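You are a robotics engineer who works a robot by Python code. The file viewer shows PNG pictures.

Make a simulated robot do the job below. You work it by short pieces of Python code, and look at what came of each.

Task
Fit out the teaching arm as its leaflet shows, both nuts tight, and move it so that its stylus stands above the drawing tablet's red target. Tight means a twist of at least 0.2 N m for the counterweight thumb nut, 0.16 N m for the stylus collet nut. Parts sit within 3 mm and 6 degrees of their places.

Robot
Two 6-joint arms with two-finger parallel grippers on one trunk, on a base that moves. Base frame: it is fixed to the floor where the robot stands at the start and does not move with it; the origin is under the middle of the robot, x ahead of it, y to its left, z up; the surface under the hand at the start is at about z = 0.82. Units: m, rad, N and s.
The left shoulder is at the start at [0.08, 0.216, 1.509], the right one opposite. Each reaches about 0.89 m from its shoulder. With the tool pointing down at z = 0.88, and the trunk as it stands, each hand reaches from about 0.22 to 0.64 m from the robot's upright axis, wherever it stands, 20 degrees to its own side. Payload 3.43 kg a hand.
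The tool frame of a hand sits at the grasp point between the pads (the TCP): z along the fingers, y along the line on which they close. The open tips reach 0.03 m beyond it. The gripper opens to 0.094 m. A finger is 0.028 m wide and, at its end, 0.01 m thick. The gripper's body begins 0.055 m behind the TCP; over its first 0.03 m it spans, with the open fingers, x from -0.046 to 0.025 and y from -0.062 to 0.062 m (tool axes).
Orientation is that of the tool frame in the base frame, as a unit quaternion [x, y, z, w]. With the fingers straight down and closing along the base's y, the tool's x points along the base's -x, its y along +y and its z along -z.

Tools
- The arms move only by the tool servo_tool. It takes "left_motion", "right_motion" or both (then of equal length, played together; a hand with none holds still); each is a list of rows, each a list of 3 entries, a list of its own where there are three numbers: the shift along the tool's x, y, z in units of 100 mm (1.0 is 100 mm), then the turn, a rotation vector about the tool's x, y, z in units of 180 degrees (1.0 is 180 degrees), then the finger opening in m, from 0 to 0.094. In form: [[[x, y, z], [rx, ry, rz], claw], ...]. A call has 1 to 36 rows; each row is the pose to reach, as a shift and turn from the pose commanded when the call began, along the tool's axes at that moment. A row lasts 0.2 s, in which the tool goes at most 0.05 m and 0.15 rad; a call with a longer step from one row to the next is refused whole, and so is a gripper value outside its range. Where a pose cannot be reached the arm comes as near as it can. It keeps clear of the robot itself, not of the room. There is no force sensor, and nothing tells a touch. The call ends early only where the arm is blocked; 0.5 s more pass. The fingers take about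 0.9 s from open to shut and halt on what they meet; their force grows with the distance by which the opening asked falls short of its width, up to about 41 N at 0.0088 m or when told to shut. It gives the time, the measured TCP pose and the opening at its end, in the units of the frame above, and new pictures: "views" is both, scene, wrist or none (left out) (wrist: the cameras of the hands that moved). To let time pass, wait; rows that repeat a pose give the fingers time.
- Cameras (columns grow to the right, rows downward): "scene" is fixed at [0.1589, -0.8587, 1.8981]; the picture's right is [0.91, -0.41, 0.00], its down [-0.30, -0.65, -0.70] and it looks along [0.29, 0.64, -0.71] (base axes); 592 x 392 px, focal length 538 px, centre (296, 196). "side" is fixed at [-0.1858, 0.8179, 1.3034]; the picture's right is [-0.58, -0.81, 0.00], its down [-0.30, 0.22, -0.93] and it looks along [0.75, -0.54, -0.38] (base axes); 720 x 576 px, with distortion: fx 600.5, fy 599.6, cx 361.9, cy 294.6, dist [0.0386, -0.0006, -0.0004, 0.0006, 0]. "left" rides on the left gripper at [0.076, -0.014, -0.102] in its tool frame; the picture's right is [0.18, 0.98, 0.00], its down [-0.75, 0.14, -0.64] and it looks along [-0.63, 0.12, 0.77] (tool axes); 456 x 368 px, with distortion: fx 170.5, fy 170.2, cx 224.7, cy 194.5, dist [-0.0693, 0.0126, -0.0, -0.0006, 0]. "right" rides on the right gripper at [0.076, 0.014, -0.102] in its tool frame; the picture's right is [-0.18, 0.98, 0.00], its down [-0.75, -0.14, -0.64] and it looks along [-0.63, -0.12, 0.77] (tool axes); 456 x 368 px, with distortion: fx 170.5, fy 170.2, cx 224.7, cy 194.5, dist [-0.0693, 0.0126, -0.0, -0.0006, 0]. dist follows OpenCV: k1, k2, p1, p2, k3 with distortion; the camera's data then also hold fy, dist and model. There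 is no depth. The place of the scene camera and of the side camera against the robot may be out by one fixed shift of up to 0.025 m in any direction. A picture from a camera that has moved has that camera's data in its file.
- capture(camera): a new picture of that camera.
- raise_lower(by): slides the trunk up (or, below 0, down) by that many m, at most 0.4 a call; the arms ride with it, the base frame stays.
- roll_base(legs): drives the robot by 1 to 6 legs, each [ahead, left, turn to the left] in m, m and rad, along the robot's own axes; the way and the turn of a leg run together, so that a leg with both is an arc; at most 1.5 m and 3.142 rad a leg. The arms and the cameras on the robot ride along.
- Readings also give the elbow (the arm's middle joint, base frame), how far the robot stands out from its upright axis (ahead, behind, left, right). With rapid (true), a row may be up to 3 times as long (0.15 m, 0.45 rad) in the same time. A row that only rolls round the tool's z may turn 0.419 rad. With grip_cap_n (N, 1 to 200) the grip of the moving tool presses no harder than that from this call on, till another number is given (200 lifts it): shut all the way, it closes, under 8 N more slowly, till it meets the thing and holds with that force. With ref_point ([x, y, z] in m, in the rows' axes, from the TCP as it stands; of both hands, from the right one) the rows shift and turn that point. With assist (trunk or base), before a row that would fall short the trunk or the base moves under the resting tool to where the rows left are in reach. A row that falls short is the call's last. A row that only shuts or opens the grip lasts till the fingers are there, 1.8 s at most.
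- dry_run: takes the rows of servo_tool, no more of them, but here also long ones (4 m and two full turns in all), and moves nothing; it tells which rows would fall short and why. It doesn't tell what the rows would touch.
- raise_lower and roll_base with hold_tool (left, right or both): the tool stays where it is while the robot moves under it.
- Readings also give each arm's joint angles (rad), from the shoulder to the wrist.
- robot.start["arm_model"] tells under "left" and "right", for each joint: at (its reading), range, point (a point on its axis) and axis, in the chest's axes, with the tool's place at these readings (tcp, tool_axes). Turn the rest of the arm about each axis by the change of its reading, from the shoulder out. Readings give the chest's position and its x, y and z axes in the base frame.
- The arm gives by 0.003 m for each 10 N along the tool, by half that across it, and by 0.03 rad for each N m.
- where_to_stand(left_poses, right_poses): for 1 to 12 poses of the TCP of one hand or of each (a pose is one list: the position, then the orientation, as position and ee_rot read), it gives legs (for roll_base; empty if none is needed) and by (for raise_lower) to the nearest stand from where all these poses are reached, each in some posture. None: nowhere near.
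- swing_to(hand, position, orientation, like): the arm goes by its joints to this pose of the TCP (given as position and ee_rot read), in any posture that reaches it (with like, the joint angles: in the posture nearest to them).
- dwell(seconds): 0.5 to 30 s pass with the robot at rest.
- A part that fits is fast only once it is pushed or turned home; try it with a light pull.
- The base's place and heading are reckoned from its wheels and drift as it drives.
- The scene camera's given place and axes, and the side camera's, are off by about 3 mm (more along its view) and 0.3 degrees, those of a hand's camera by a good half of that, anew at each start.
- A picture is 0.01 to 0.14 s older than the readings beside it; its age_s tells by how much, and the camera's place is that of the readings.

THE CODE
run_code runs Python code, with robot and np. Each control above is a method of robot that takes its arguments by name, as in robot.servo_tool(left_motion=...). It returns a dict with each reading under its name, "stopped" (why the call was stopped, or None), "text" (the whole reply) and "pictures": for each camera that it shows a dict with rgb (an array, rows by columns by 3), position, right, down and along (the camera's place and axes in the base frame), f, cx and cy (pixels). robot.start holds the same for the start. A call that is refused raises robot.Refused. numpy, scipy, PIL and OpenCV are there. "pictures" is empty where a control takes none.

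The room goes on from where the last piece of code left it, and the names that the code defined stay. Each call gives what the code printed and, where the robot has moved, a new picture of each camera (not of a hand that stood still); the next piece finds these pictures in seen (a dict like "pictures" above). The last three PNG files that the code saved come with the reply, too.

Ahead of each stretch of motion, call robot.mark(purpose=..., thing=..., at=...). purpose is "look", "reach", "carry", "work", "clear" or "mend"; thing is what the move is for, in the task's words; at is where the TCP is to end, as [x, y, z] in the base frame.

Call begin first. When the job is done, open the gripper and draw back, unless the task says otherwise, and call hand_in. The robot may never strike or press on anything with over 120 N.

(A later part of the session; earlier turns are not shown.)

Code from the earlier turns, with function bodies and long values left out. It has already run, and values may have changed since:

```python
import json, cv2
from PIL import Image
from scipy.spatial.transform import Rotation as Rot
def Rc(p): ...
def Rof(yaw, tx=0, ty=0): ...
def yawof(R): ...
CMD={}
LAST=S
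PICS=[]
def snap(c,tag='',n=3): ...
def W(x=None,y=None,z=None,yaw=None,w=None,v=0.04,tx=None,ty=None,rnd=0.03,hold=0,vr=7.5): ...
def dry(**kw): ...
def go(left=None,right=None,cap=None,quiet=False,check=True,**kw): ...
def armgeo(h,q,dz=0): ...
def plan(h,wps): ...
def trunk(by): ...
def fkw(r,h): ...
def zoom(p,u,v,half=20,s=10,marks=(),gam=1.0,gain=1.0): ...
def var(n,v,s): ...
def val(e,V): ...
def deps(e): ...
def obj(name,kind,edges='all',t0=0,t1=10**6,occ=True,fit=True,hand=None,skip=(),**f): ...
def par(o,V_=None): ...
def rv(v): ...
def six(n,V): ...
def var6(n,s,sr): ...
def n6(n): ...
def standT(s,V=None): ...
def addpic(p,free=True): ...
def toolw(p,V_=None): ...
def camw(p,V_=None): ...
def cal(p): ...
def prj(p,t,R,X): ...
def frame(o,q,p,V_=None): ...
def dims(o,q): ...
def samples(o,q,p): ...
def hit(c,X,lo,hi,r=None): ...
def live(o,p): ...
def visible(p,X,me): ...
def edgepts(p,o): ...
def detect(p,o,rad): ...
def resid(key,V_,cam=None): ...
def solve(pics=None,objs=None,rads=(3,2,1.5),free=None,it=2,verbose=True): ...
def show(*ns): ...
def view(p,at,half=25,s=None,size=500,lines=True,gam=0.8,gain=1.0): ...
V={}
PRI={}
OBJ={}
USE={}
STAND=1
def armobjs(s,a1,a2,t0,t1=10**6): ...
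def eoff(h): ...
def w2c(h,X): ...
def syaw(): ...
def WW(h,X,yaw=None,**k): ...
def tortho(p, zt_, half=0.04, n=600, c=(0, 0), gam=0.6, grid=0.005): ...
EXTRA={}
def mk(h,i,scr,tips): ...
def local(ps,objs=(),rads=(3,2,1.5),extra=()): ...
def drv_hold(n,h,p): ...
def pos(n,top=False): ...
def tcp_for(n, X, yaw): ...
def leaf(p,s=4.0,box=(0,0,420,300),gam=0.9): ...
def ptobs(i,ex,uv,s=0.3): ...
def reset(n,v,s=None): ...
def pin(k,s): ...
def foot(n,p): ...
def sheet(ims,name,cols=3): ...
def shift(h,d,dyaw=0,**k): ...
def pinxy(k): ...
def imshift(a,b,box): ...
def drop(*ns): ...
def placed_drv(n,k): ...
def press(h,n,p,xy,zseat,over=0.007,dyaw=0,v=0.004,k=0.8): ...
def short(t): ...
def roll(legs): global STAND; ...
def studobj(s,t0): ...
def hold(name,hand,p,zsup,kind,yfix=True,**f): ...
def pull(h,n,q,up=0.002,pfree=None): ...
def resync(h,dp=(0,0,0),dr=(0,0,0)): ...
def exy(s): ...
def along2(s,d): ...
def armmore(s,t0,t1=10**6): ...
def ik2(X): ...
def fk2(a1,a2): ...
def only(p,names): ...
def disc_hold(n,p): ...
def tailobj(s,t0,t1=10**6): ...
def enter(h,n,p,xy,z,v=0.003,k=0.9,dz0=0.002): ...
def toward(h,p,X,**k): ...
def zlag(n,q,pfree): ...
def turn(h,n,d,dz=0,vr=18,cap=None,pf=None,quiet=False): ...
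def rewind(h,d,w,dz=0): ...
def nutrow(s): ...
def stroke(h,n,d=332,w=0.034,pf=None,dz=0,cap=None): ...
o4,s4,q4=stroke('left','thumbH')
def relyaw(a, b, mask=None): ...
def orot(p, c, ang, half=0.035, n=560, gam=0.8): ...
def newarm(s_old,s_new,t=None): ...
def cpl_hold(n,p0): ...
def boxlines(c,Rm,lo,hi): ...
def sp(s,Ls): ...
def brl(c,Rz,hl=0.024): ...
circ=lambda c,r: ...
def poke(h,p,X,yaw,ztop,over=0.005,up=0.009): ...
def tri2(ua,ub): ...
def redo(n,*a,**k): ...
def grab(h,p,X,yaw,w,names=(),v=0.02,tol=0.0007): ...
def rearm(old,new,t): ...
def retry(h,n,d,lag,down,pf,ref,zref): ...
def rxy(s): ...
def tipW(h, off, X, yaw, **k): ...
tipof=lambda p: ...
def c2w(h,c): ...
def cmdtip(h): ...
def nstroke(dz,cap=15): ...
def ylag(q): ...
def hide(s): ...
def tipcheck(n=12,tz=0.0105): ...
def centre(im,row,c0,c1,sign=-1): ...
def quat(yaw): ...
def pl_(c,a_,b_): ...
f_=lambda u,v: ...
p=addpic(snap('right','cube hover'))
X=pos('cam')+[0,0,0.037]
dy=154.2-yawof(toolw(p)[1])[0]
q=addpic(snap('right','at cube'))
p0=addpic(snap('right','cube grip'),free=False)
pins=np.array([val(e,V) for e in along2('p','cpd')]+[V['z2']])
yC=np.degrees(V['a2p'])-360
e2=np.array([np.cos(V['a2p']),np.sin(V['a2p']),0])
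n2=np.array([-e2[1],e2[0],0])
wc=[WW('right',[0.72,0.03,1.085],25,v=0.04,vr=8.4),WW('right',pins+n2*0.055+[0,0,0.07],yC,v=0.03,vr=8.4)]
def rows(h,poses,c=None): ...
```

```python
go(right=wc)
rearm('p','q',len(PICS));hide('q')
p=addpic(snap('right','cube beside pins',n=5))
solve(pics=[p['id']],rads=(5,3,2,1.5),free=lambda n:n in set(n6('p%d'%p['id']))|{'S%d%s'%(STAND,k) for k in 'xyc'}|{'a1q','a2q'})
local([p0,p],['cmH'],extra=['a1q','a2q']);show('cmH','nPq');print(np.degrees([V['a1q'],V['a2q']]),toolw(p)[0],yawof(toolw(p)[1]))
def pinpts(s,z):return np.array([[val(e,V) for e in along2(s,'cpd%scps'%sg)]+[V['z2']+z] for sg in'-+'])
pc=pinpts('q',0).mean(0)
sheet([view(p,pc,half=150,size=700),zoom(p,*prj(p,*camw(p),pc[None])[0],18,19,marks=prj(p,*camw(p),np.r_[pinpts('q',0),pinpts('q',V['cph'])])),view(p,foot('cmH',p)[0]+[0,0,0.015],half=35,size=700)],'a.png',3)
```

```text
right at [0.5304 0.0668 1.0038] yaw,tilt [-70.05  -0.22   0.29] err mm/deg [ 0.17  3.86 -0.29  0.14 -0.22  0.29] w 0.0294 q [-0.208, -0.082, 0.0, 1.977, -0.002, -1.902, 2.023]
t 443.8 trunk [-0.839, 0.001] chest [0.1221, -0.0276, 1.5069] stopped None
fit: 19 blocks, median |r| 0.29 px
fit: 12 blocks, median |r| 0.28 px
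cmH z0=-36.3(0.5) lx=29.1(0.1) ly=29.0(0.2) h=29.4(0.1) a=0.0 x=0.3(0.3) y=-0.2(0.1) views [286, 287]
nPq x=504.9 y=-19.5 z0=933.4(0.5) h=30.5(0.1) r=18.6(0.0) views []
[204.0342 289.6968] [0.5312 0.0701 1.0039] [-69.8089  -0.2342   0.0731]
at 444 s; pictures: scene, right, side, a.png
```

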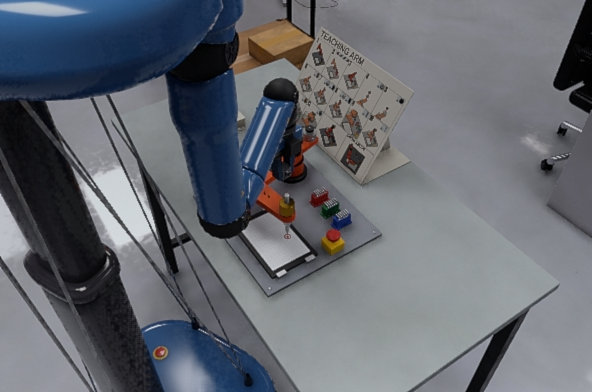

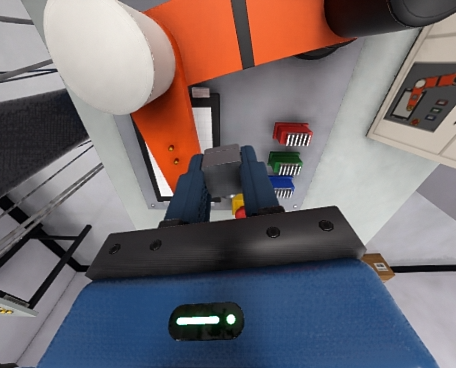

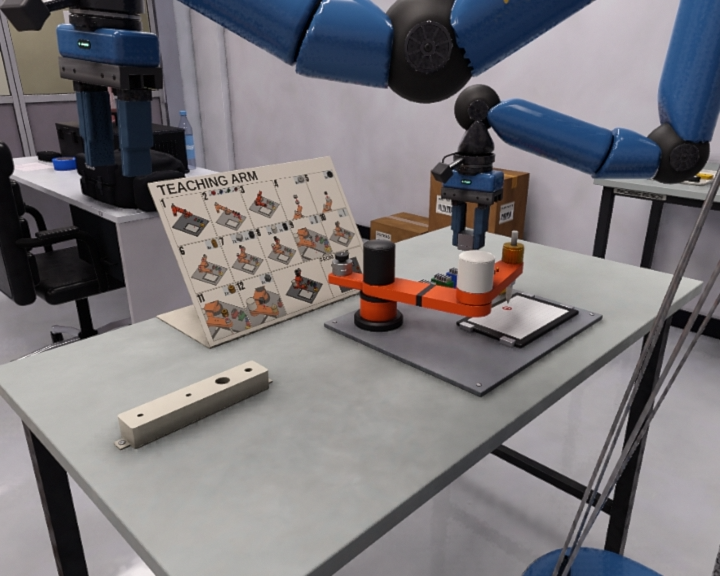

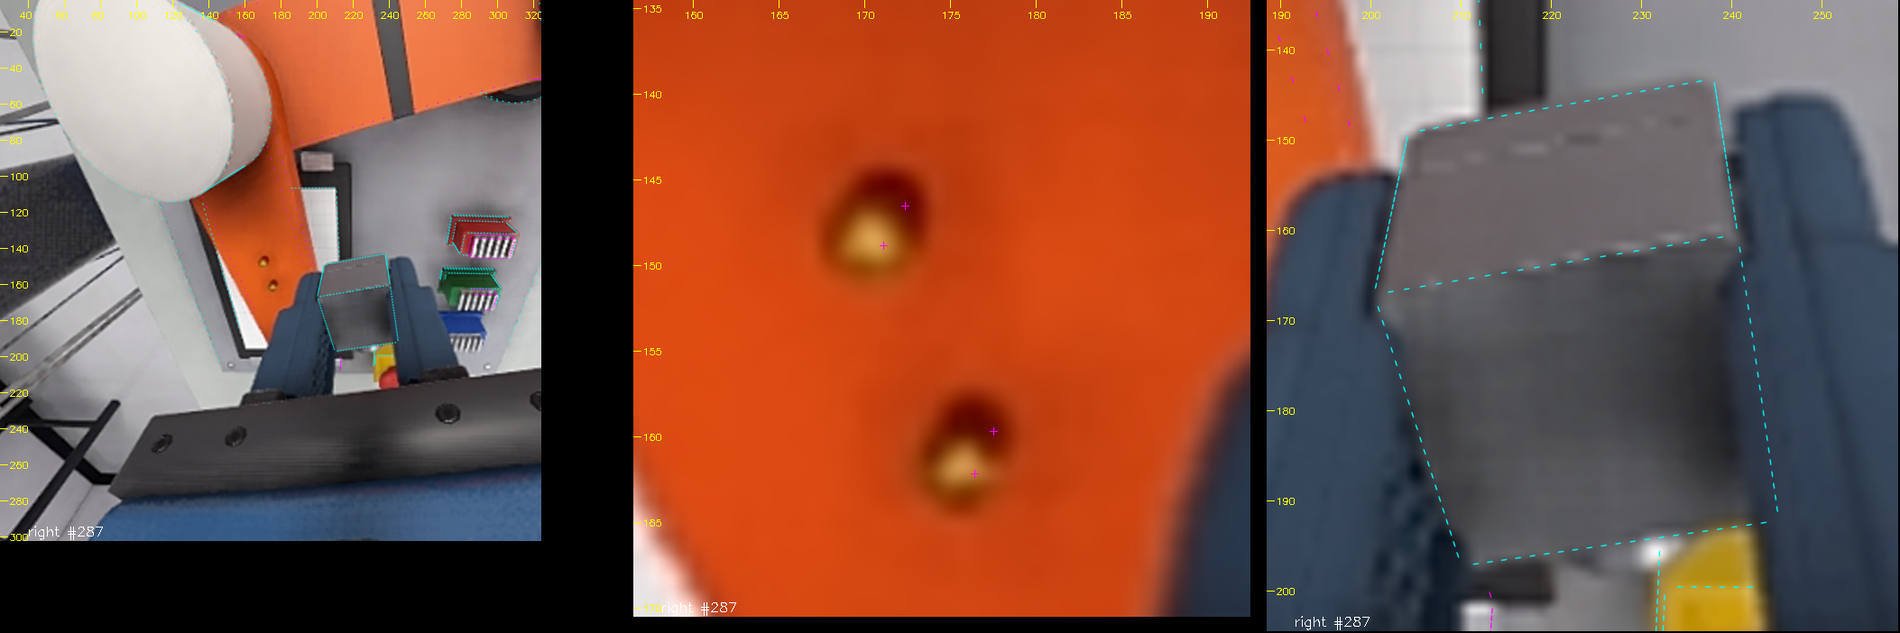

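```python
def blob(p,uv,r=5):
    u,v=np.round(uv).astype(int);S_=8
    a=cv2.resize(p['rgb'][v-r:v+r+1,u-r:u+r+1].astype(np.float32),None,fx=S_,fy=S_,interpolation=cv2.INTER_CUBIC)
    bg=np.median(np.r_[a[0],a[-1],a[:,0],a[:,-1]],0);d=np.linalg.norm(a-bg,axis=-1);m=(d>0.36*np.percentile(d,93)).astype(np.uint8)
    cs_,_=cv2.findContours(m,cv2.RETR_EXTERNAL,cv2.CHAIN_APPROX_NONE);hull=cv2.convexHull(np.vstack([c for c in cs_ if cv2.contourArea(c)>40]));M=cv2.moments(hull)
    return np.array([(M['m10']/M['m00']+0.5)/S_-0.5+u-r,(M['m01']/M['m00']+0.5)/S_-0.5+v-r]),M['m00']/S_**2
def pinobs(p,s,which='-+'):
    for sg in which:
        ex=tuple(along2(s,'cpd%scps'%sg))+('z2+0.003',);uv=prj(p,*camw(p),np.array([[val(e,V) for e in ex]]))[0]
        c,ar=blob(p,uv);c,ar=blob(p,c);print(p['id'],sg,uv.round(2),c.round(2),round(ar,1));ptobs(p['id'],ex,c,0.12)
pinobs(p,'q')
for i in(176,178):
    for sg in'-+':
        ex=tuple(along2('j','cpd%scps'%sg))+('z2+0.003',);uv=prj(USE[i],*camw(USE[i]),np.array([[val(e,V) for e in ex]]))[0];print(i,uv.round(2),blob(USE[i],uv,6))
PRI['cpd']=(V['cpd'],0.0006)
for k in [k for k in EXTRA if isinstance(k,tuple) and 'cpd' in str(k) and k[1]!=p['id']]:del EXTRA[k]
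local([p],extra=['a1q','a2q','cpd']);print(np.degrees([V['a1q'],V['a2q']]),V['cpd'],pinpts('q',0),toolw(p)[0]);show('nPq')
print(prj(p,*camw(p),pinpts('q',0.003)))
```

```text
287 - [171.72 147.8 ] [170.81 147.4 ] 33.8
287 + [176.98 161.03] [175.88 160.77] 33.6
176 [146.13 170.39] (array([146.7436, 169.9355]), 39.3515625)
176 [131.72 173.07] (array([132.3005, 172.5624]), 39.984375)
178 [144.1  172.89] (array([145.0042, 172.2695]), 45.140625)
178 [129.41 175.54] (array([129.945 , 175.0197]), 44.109375)
fit: 11 blocks, median |r| 0.28 px
[204.027  289.0556] 0.08499239732274239 [[0.4759 0.0589 0.9325]
 [0.4811 0.0437 0.9325]] [0.5312 0.0701 1.004 ]
nPq x=503.2 y=-20.0 z0=933.4(0.5) h=30.5(0.1) r=18.6(0.0) views []
[[170.7704 147.4507]
 [175.9236 160.7419]]
at 444 s; pictures: none, as the robot has not moved
```

```python
Pc=pinpts('q',0).mean(0);yC=np.degrees(V['a2q'])-360;f,a=foot('cmH',p);d=Pc-f;pa=p;print(d,yC-a)
go(right=[shift('right',[d[0],d[1],d[2]+0.022],yC-a,v=0.016,rnd=0.008),shift('right',[d[0],d[1],d[2]+0.0105],yC-a,v=0.005)],quiet=True)
p=addpic(snap('right','cube above pins',n=5));local([pa,p],['cmH'],extra=['a1q','a2q']);Pc=pinpts('q',0).mean(0);f,a=foot('cmH',p);print(f,a,(Pc-f)*1000,np.degrees(V['a2q'])-360-a,yawof(toolw(p)[1]));show('cmH')
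s5=snap('side',n=8);uv=prj(s4,*camw(s4),np.array([f,Pc]))
sheet([view(p,f,half=150,size=700),view(p,f+[0,0,0.015],half=35,size=700),zoom(s5,uv[0,0],uv[0,1],22,14,marks=uv)],'a.png',3)
```

```text
[-0.0525 -0.0182 -0.0351] -1.1388262620715892
fit: 25 blocks, median |r| 0.30 px
[0.4781 0.0521 0.9434] -71.35961332425754 [  0.3454  -0.7184 -10.8845] 0.4013476476878566 [-71.3598  -0.172    0.3545]
cmH z0=-36.3(0.2) lx=29.1(0.1) ly=29.0(0.2) h=29.4(0.1) a=0.0 x=0.3(0.1) y=-0.2(0.1) views [286, 287, 288]
at 446 s; pictures: scene, right, side, a.png
```

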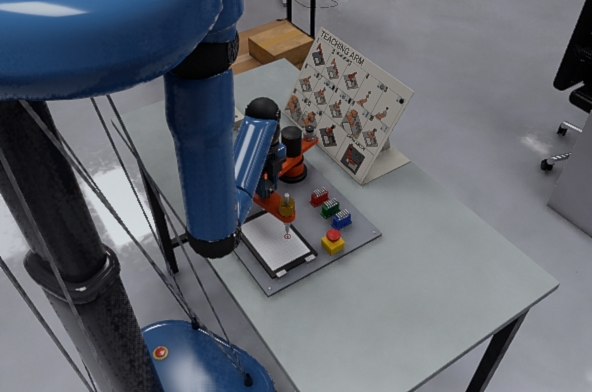

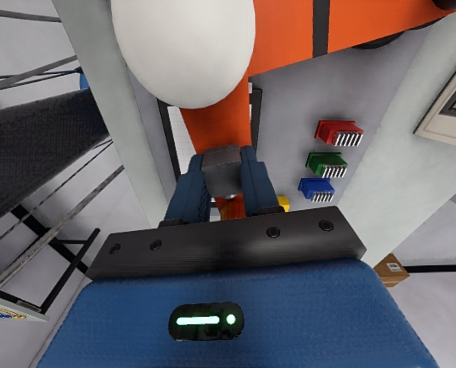

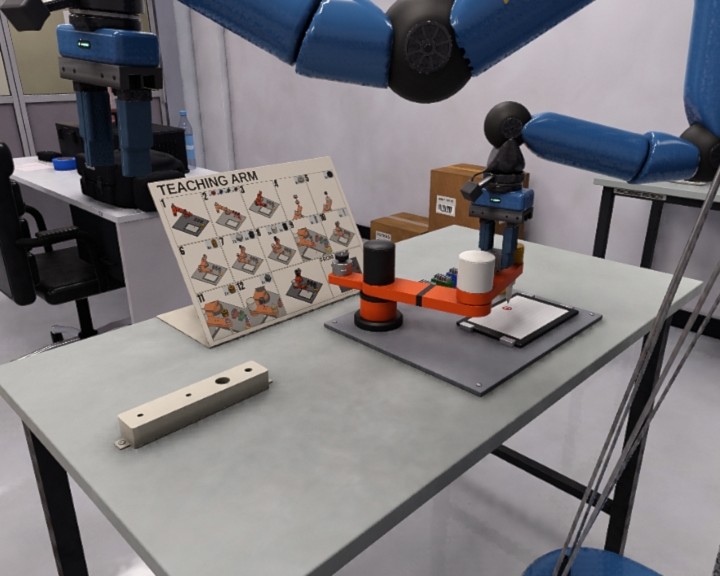

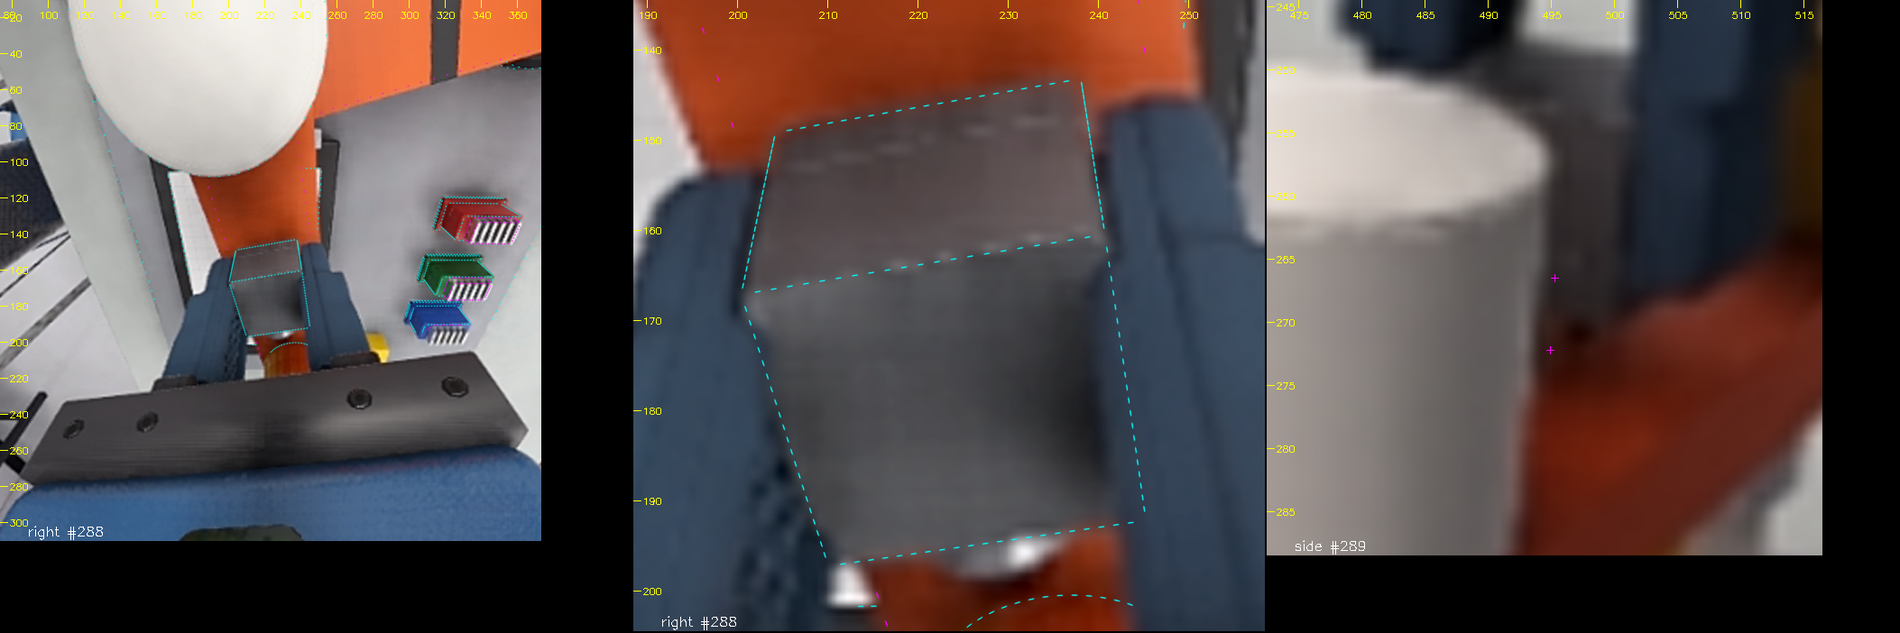

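```python
d=Pc-f
go(right=[shift('right',[d[0]*0.8,d[1]*0.8,d[2]+0.0078],0.35,v=0.002)],quiet=True)
p=addpic(snap('right','cube just above',n=5));local([p]);f,a=foot('cmH',p);d=Pc-f;print(f,a,d*1000,np.degrees(V['a2q'])-360-a,yawof(toolw(p)[1]));pfree=p
if np.linalg.norm(d[:2])<0.0005:
    go(right=[shift('right',[d[0]*0.5,d[1]*0.5,d[2]+0.0015],v=0.002)],quiet=True)
    q=addpic(snap('right','cube on pins',n=5),free=False);local([q]);f,a=foot('cmH',q);print(f,a,(Pc-f)*1000,yawof(toolw(q)[1]),zlag('',q,pfree))
```

```text
fit: 13 blocks, median |r| 0.33 px
[0.4789 0.051  0.94  ] -70.84250664141099 [-0.436   0.4022 -7.5035] -0.11575903515868902 [-70.8426  -0.3459  -0.097 ]
at 446 s; pictures: scene, right, side
```

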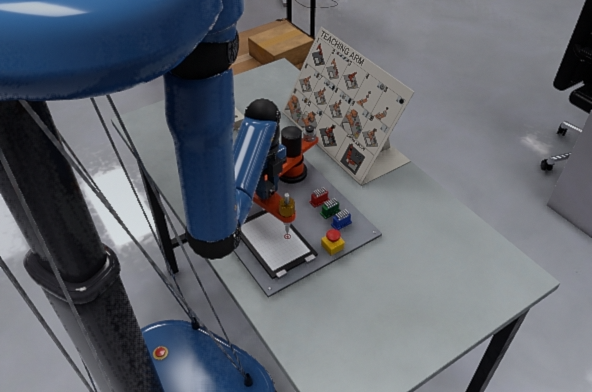

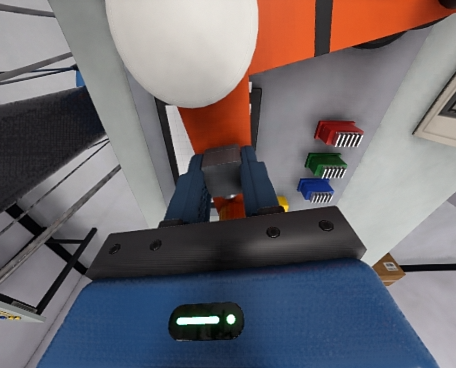

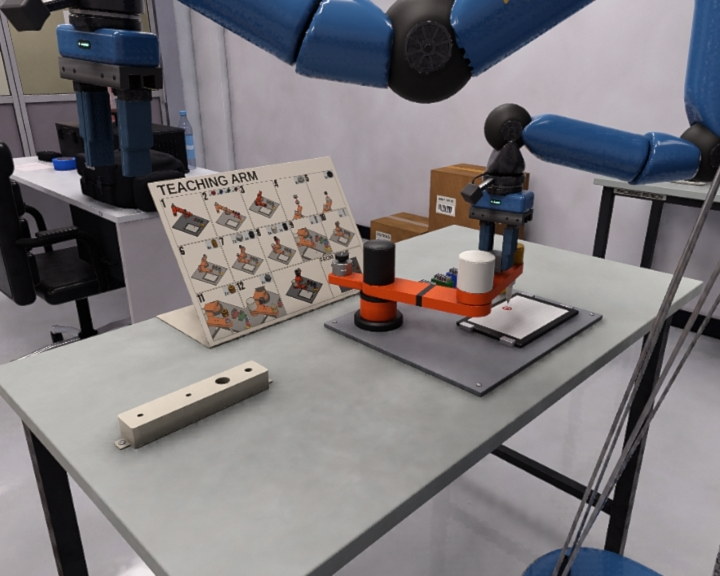

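```python
go(right=[shift('right',[d[0]*0.7,d[1]*0.7,-0.0003],v=0.001,rnd=0),shift('right',[d[0]*0.7,d[1]*0.7,d[2]+0.0015],v=0.002)],quiet=True)
q=addpic(snap('right','cube on pins',n=5),free=False);local([q]);f,a=foot('cmH',q);print(f,a,(Pc-f)*1000,yawof(toolw(q)[1]),zlag('',q,pfree))
```

```text
fit: 11 blocks, median |r| 0.29 px
[0.4785 0.0515 0.9331] -70.84178468752013 [-0.0013 -0.1852 -0.5466] [-70.8411  -0.2911  -0.3287] -0.0009531677516085857
at 448 s; pictures: scene, right, side
```

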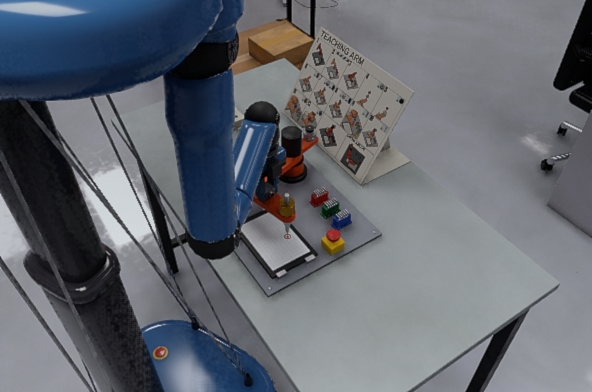

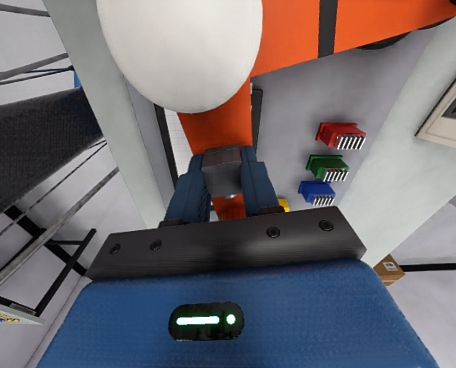

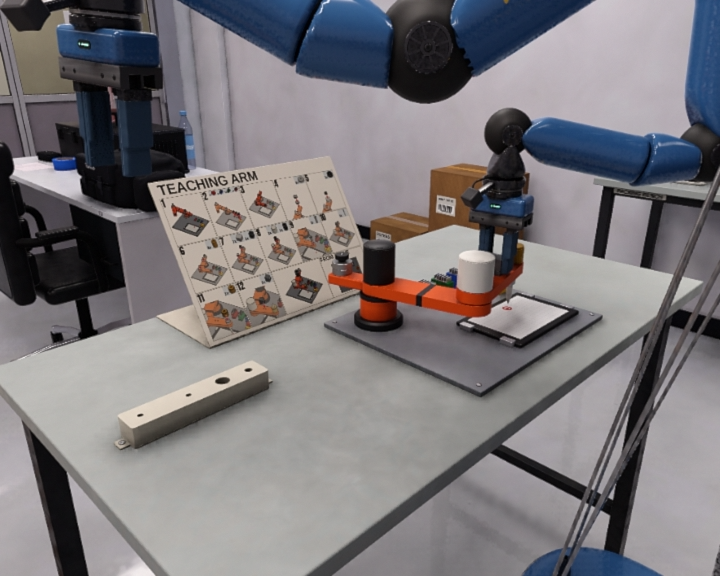

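```python
robot.mark(purpose='work',thing='press the camera cube home',at=[0.479,0.051,0.968])
pf2=q
go(right=[shift('right',[0,0,-0.008],v=0.004)],quiet=True)
q2=addpic(snap('right','cube pressed',n=5),free=False);local([q2]);f,a=foot('cmH',q2);print(f,a,(Pc-f)*1000,yawof(toolw(q2)[1]),zlag('',q2,pfree))
r=pull('right','cmH',q2,up=0.002,pfree=pfree);print(yawof(toolw(r)[1]),zlag('',r,pfree),imshift(q2,r,(205,150,240,195)))
a,b,out=tipcheck();sheet(out,'a.png',2)
print([ (r_,centre(a,r_,503,512)) for r_ in(301,302,303)],[ (r_,centre(b,r_,282,292)) for r_ in(229,230,231)])
```

```text
fit: 11 blocks, median |r| 0.30 px
[0.4785 0.0515 0.9331] -70.83347774931995 [-0.0365 -0.1856 -0.5445] [-70.8329  -0.2575  -0.3003] 0.007045108948863232
fit: 11 blocks, median |r| 0.30 px
rise under pull mm 0.05
[-70.7801  -0.2845  -0.2514] -0.0019473989440668138 (array([ 0.01, -0.03]), 0.994)
[[506.63, 308.01], [507.13, 302.96], [507.87, 295.46], [508.55, 288.61], [509.04, 283.68]]
[[287.16, 236.16], [287.11, 233.49], [287.04, 229.49], [286.97, 225.83], [286.92, 223.17]]
[(301, 507.7), (302, 507.55), (303, 507.55)] [(229, 286.46), (230, 286.66), (231, 286.78)]
at 449 s; pictures: scene, side, a.png
```

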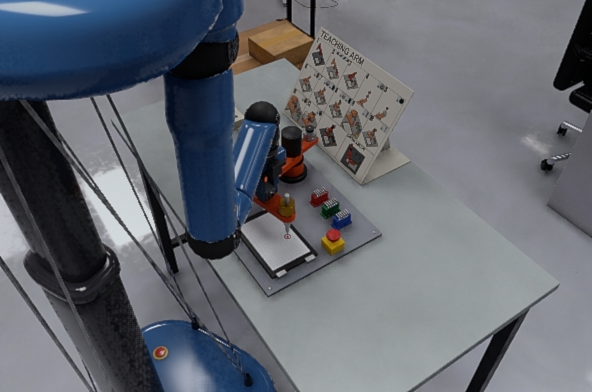

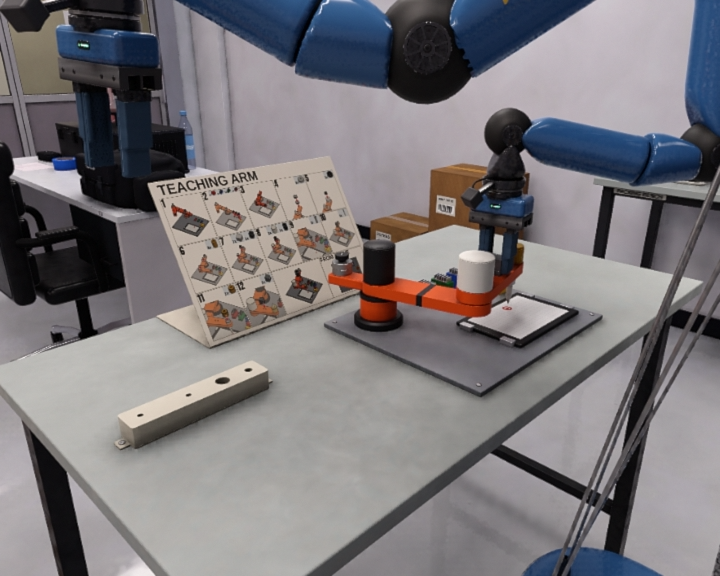

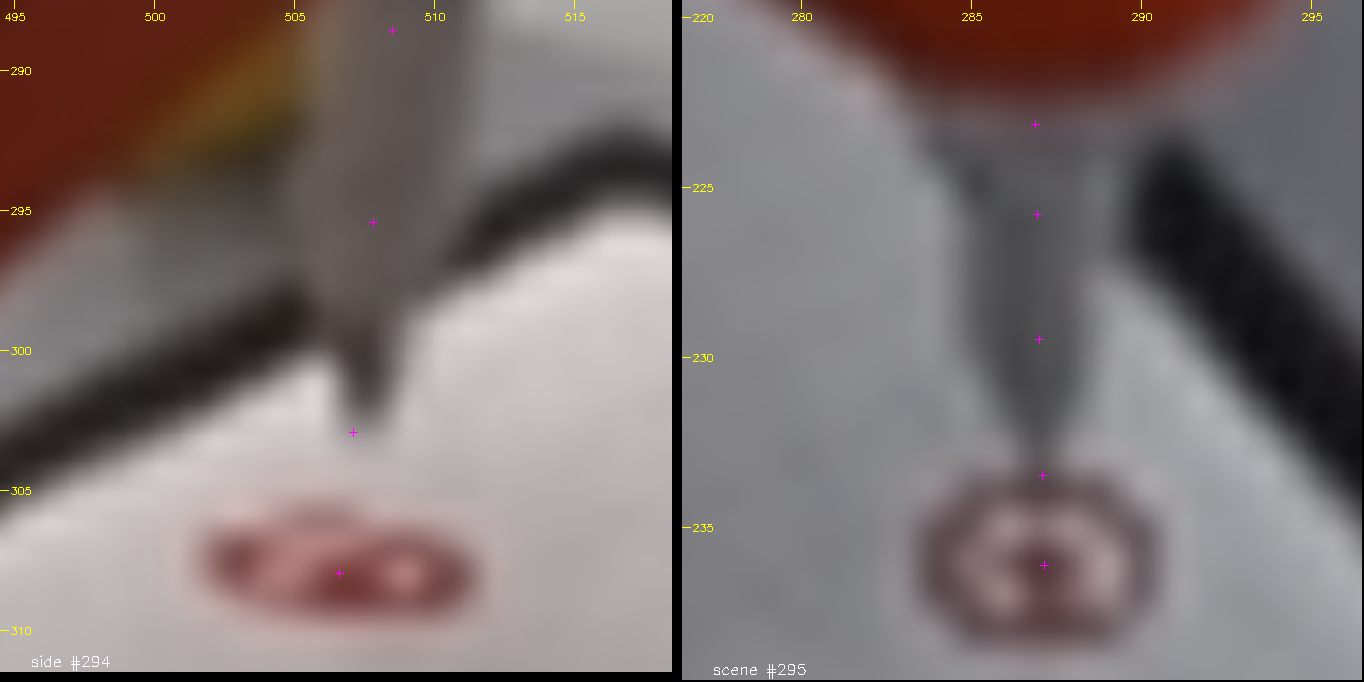

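```python
robot.mark(purpose='clear',thing='camera cube',at=[0.86,-0.12,1.17])
go(right=[shift('right',[0,0,-0.0015],w=0.05,rnd=0)],quiet=True)
drop('cmH')
obj('cmP','box',t0=len(PICS),x=(Pc[0],0.002),y=(Pc[1],0.002),z0='z2',h='cam_h',lx='cam_lx',ly='cam_ly',a=(V['a2q'],0.05))
rr=addpic(snap('right','cube released',n=5),free=False);local([rr],['cmP']);show('cmP');print((pos('cmP')-Pc)*1000,np.degrees(V['cmP_a']-V['a2q']))
go(right=[shift('right',[0,0,0.05],v=0.02,rnd=0.008),WW('right',[0.58,0.06,1.045],v=0.03),WW('right',[0.86,-0.12,1.17],-50,v=0.045)])
a,b,out=tipcheck();sheet(out,'c.png',2)
print([ (r_,centre(a,r_,503,512)) for r_ in(301,302,303)],[ (r_,centre(b,r_,282,292)) for r_ in(229,230,231)])
Image.fromarray(cv2.resize(a['rgb'][200:400,310:620],None,fx=5,fy=5,interpolation=cv2.INTER_CUBIC)).save('a.png')
Image.fromarray(cv2.resize(b['rgb'][100:300,180:400],None,fx=5,fy=5,interpolation=cv2.INTER_CUBIC)).save('b.png')
```

```text
fit: 11 blocks, median |r| 0.26 px
cmP x=478.6(0.2) y=51.7(0.2) z0=932.5(0.4) h=29.4(0.1) lx=29.1(0.1) ly=29.0(0.2) a=288.8(0.8) views [296]
[0.1277 0.3194 0.    ] -0.2898023821964809
right at [ 0.8596 -0.1234  1.1679] yaw,tilt [-50.35   0.7  -12.  ] err mm/deg [ 0.69  2.75 -2.91 -0.37 -0.05  0.23] w 0.0505 q [0.524, 0.569, 0.0, 1.602, -0.003, -1.962, 0.948]
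t 453.4 trunk [-0.839, 0.001] chest [0.1218, -0.0259, 1.5063] stopped None
[[506.63, 308.01], [507.13, 302.96], [507.87, 295.46], [508.55, 288.61], [509.04, 283.68]]
[[287.16, 236.16], [287.11, 233.49], [287.04, 229.49], [286.97, 225.83], [286.92, 223.17]]
[(301, 507.55), (302, 507.49), (303, 507.6)] [(229, 286.53), (230, 286.71), (231, 286.71)]
at 453 s; pictures: scene, right, side, c.png, a.png, b.png
```

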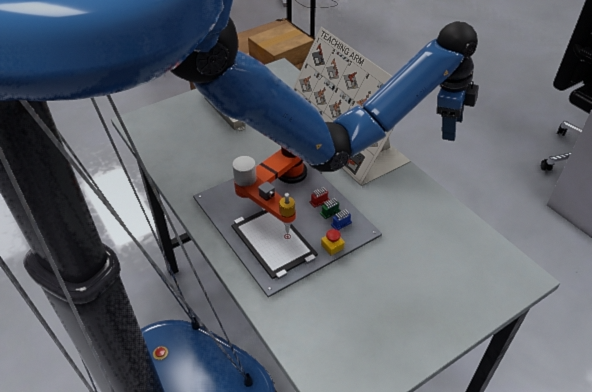

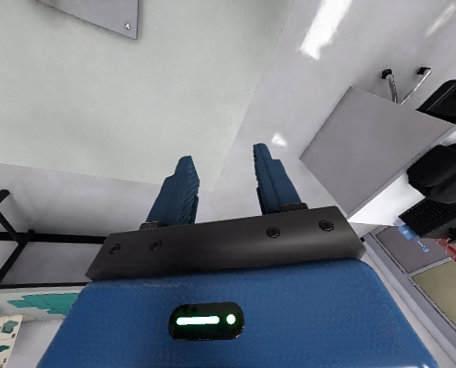

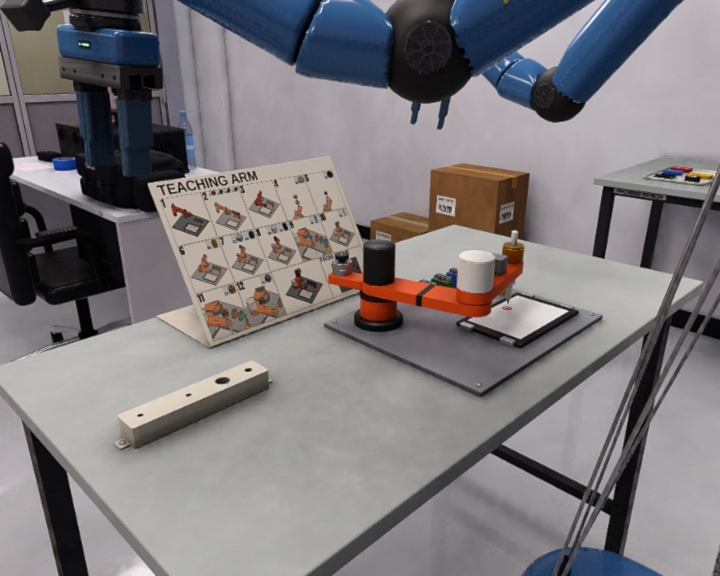

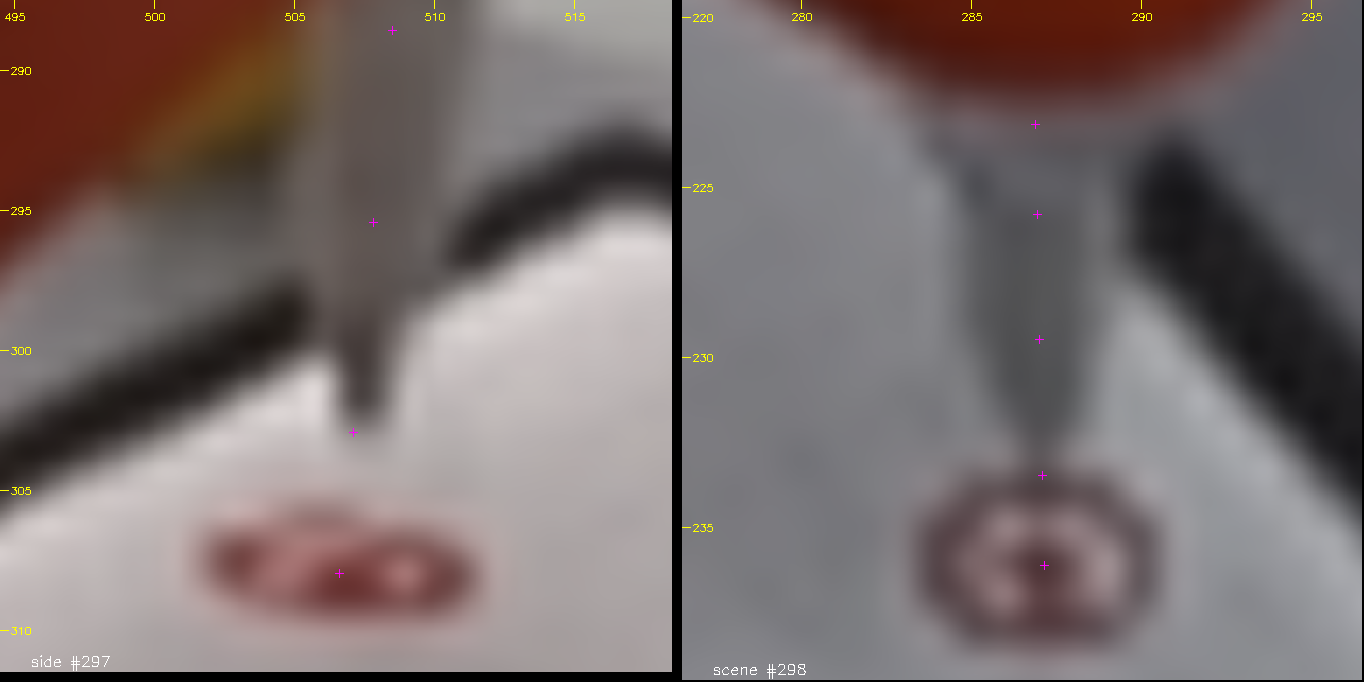

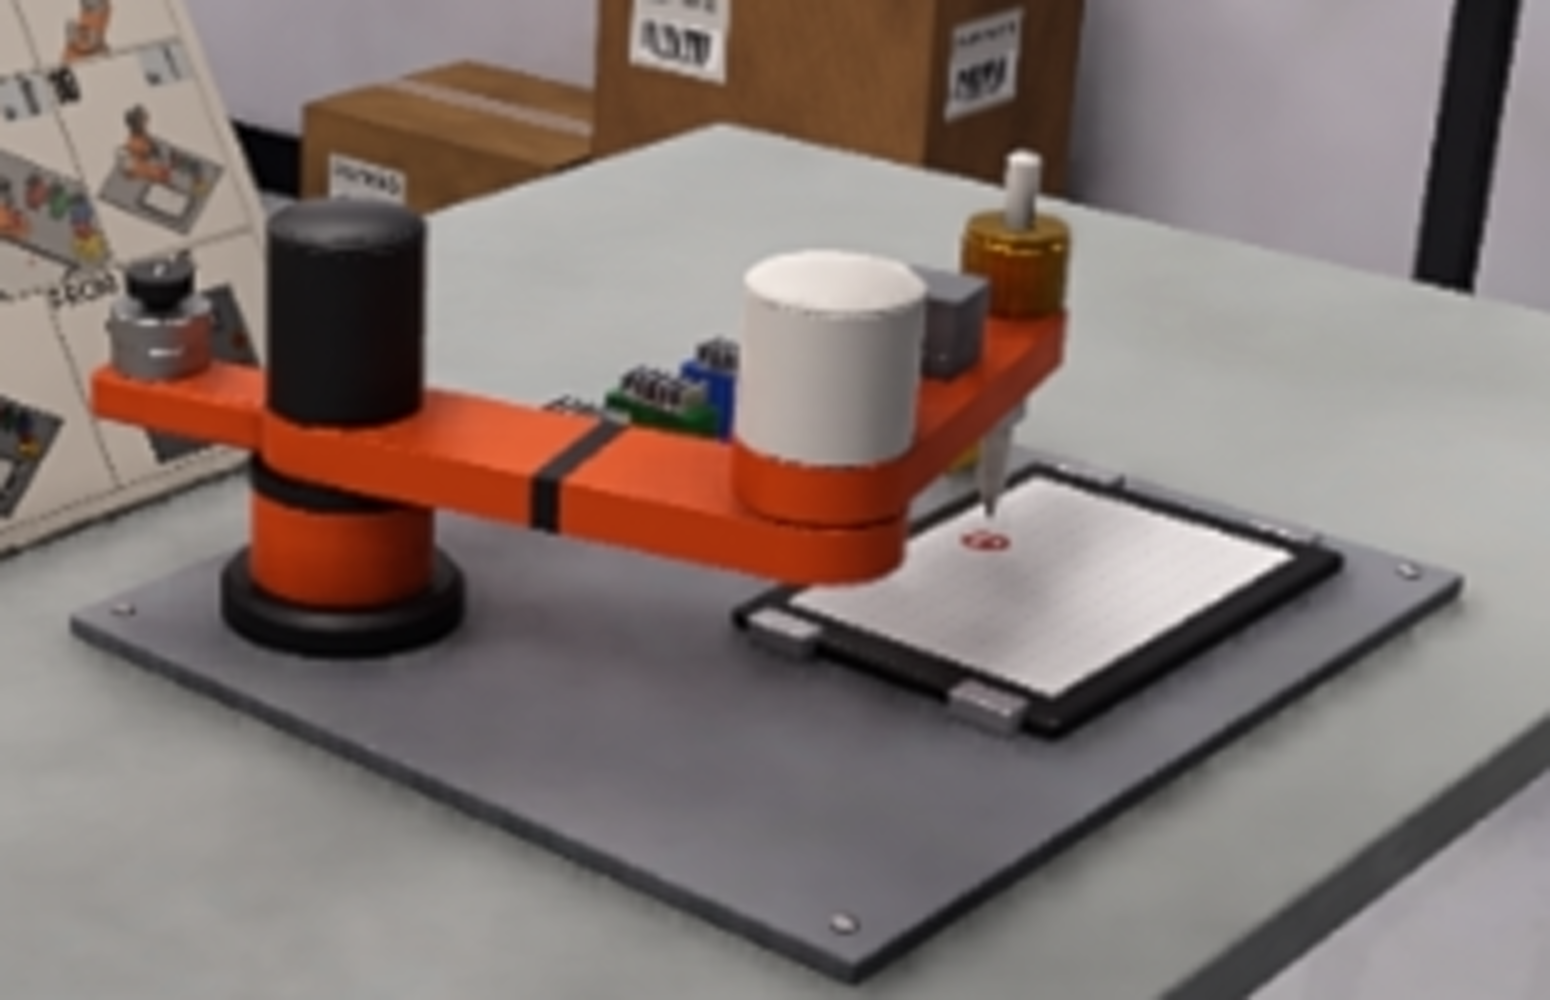

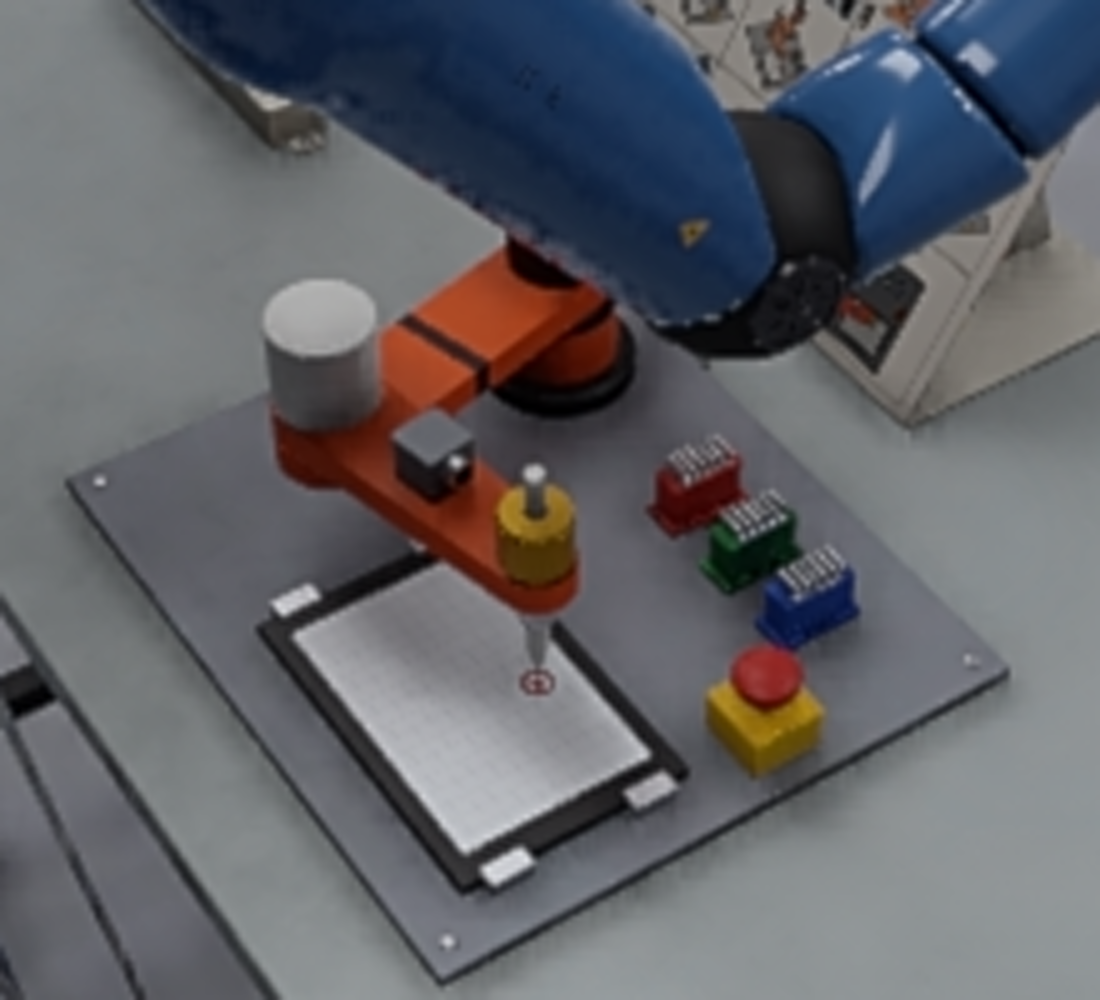

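Request:
hand_in()

```text
Handed in.
```

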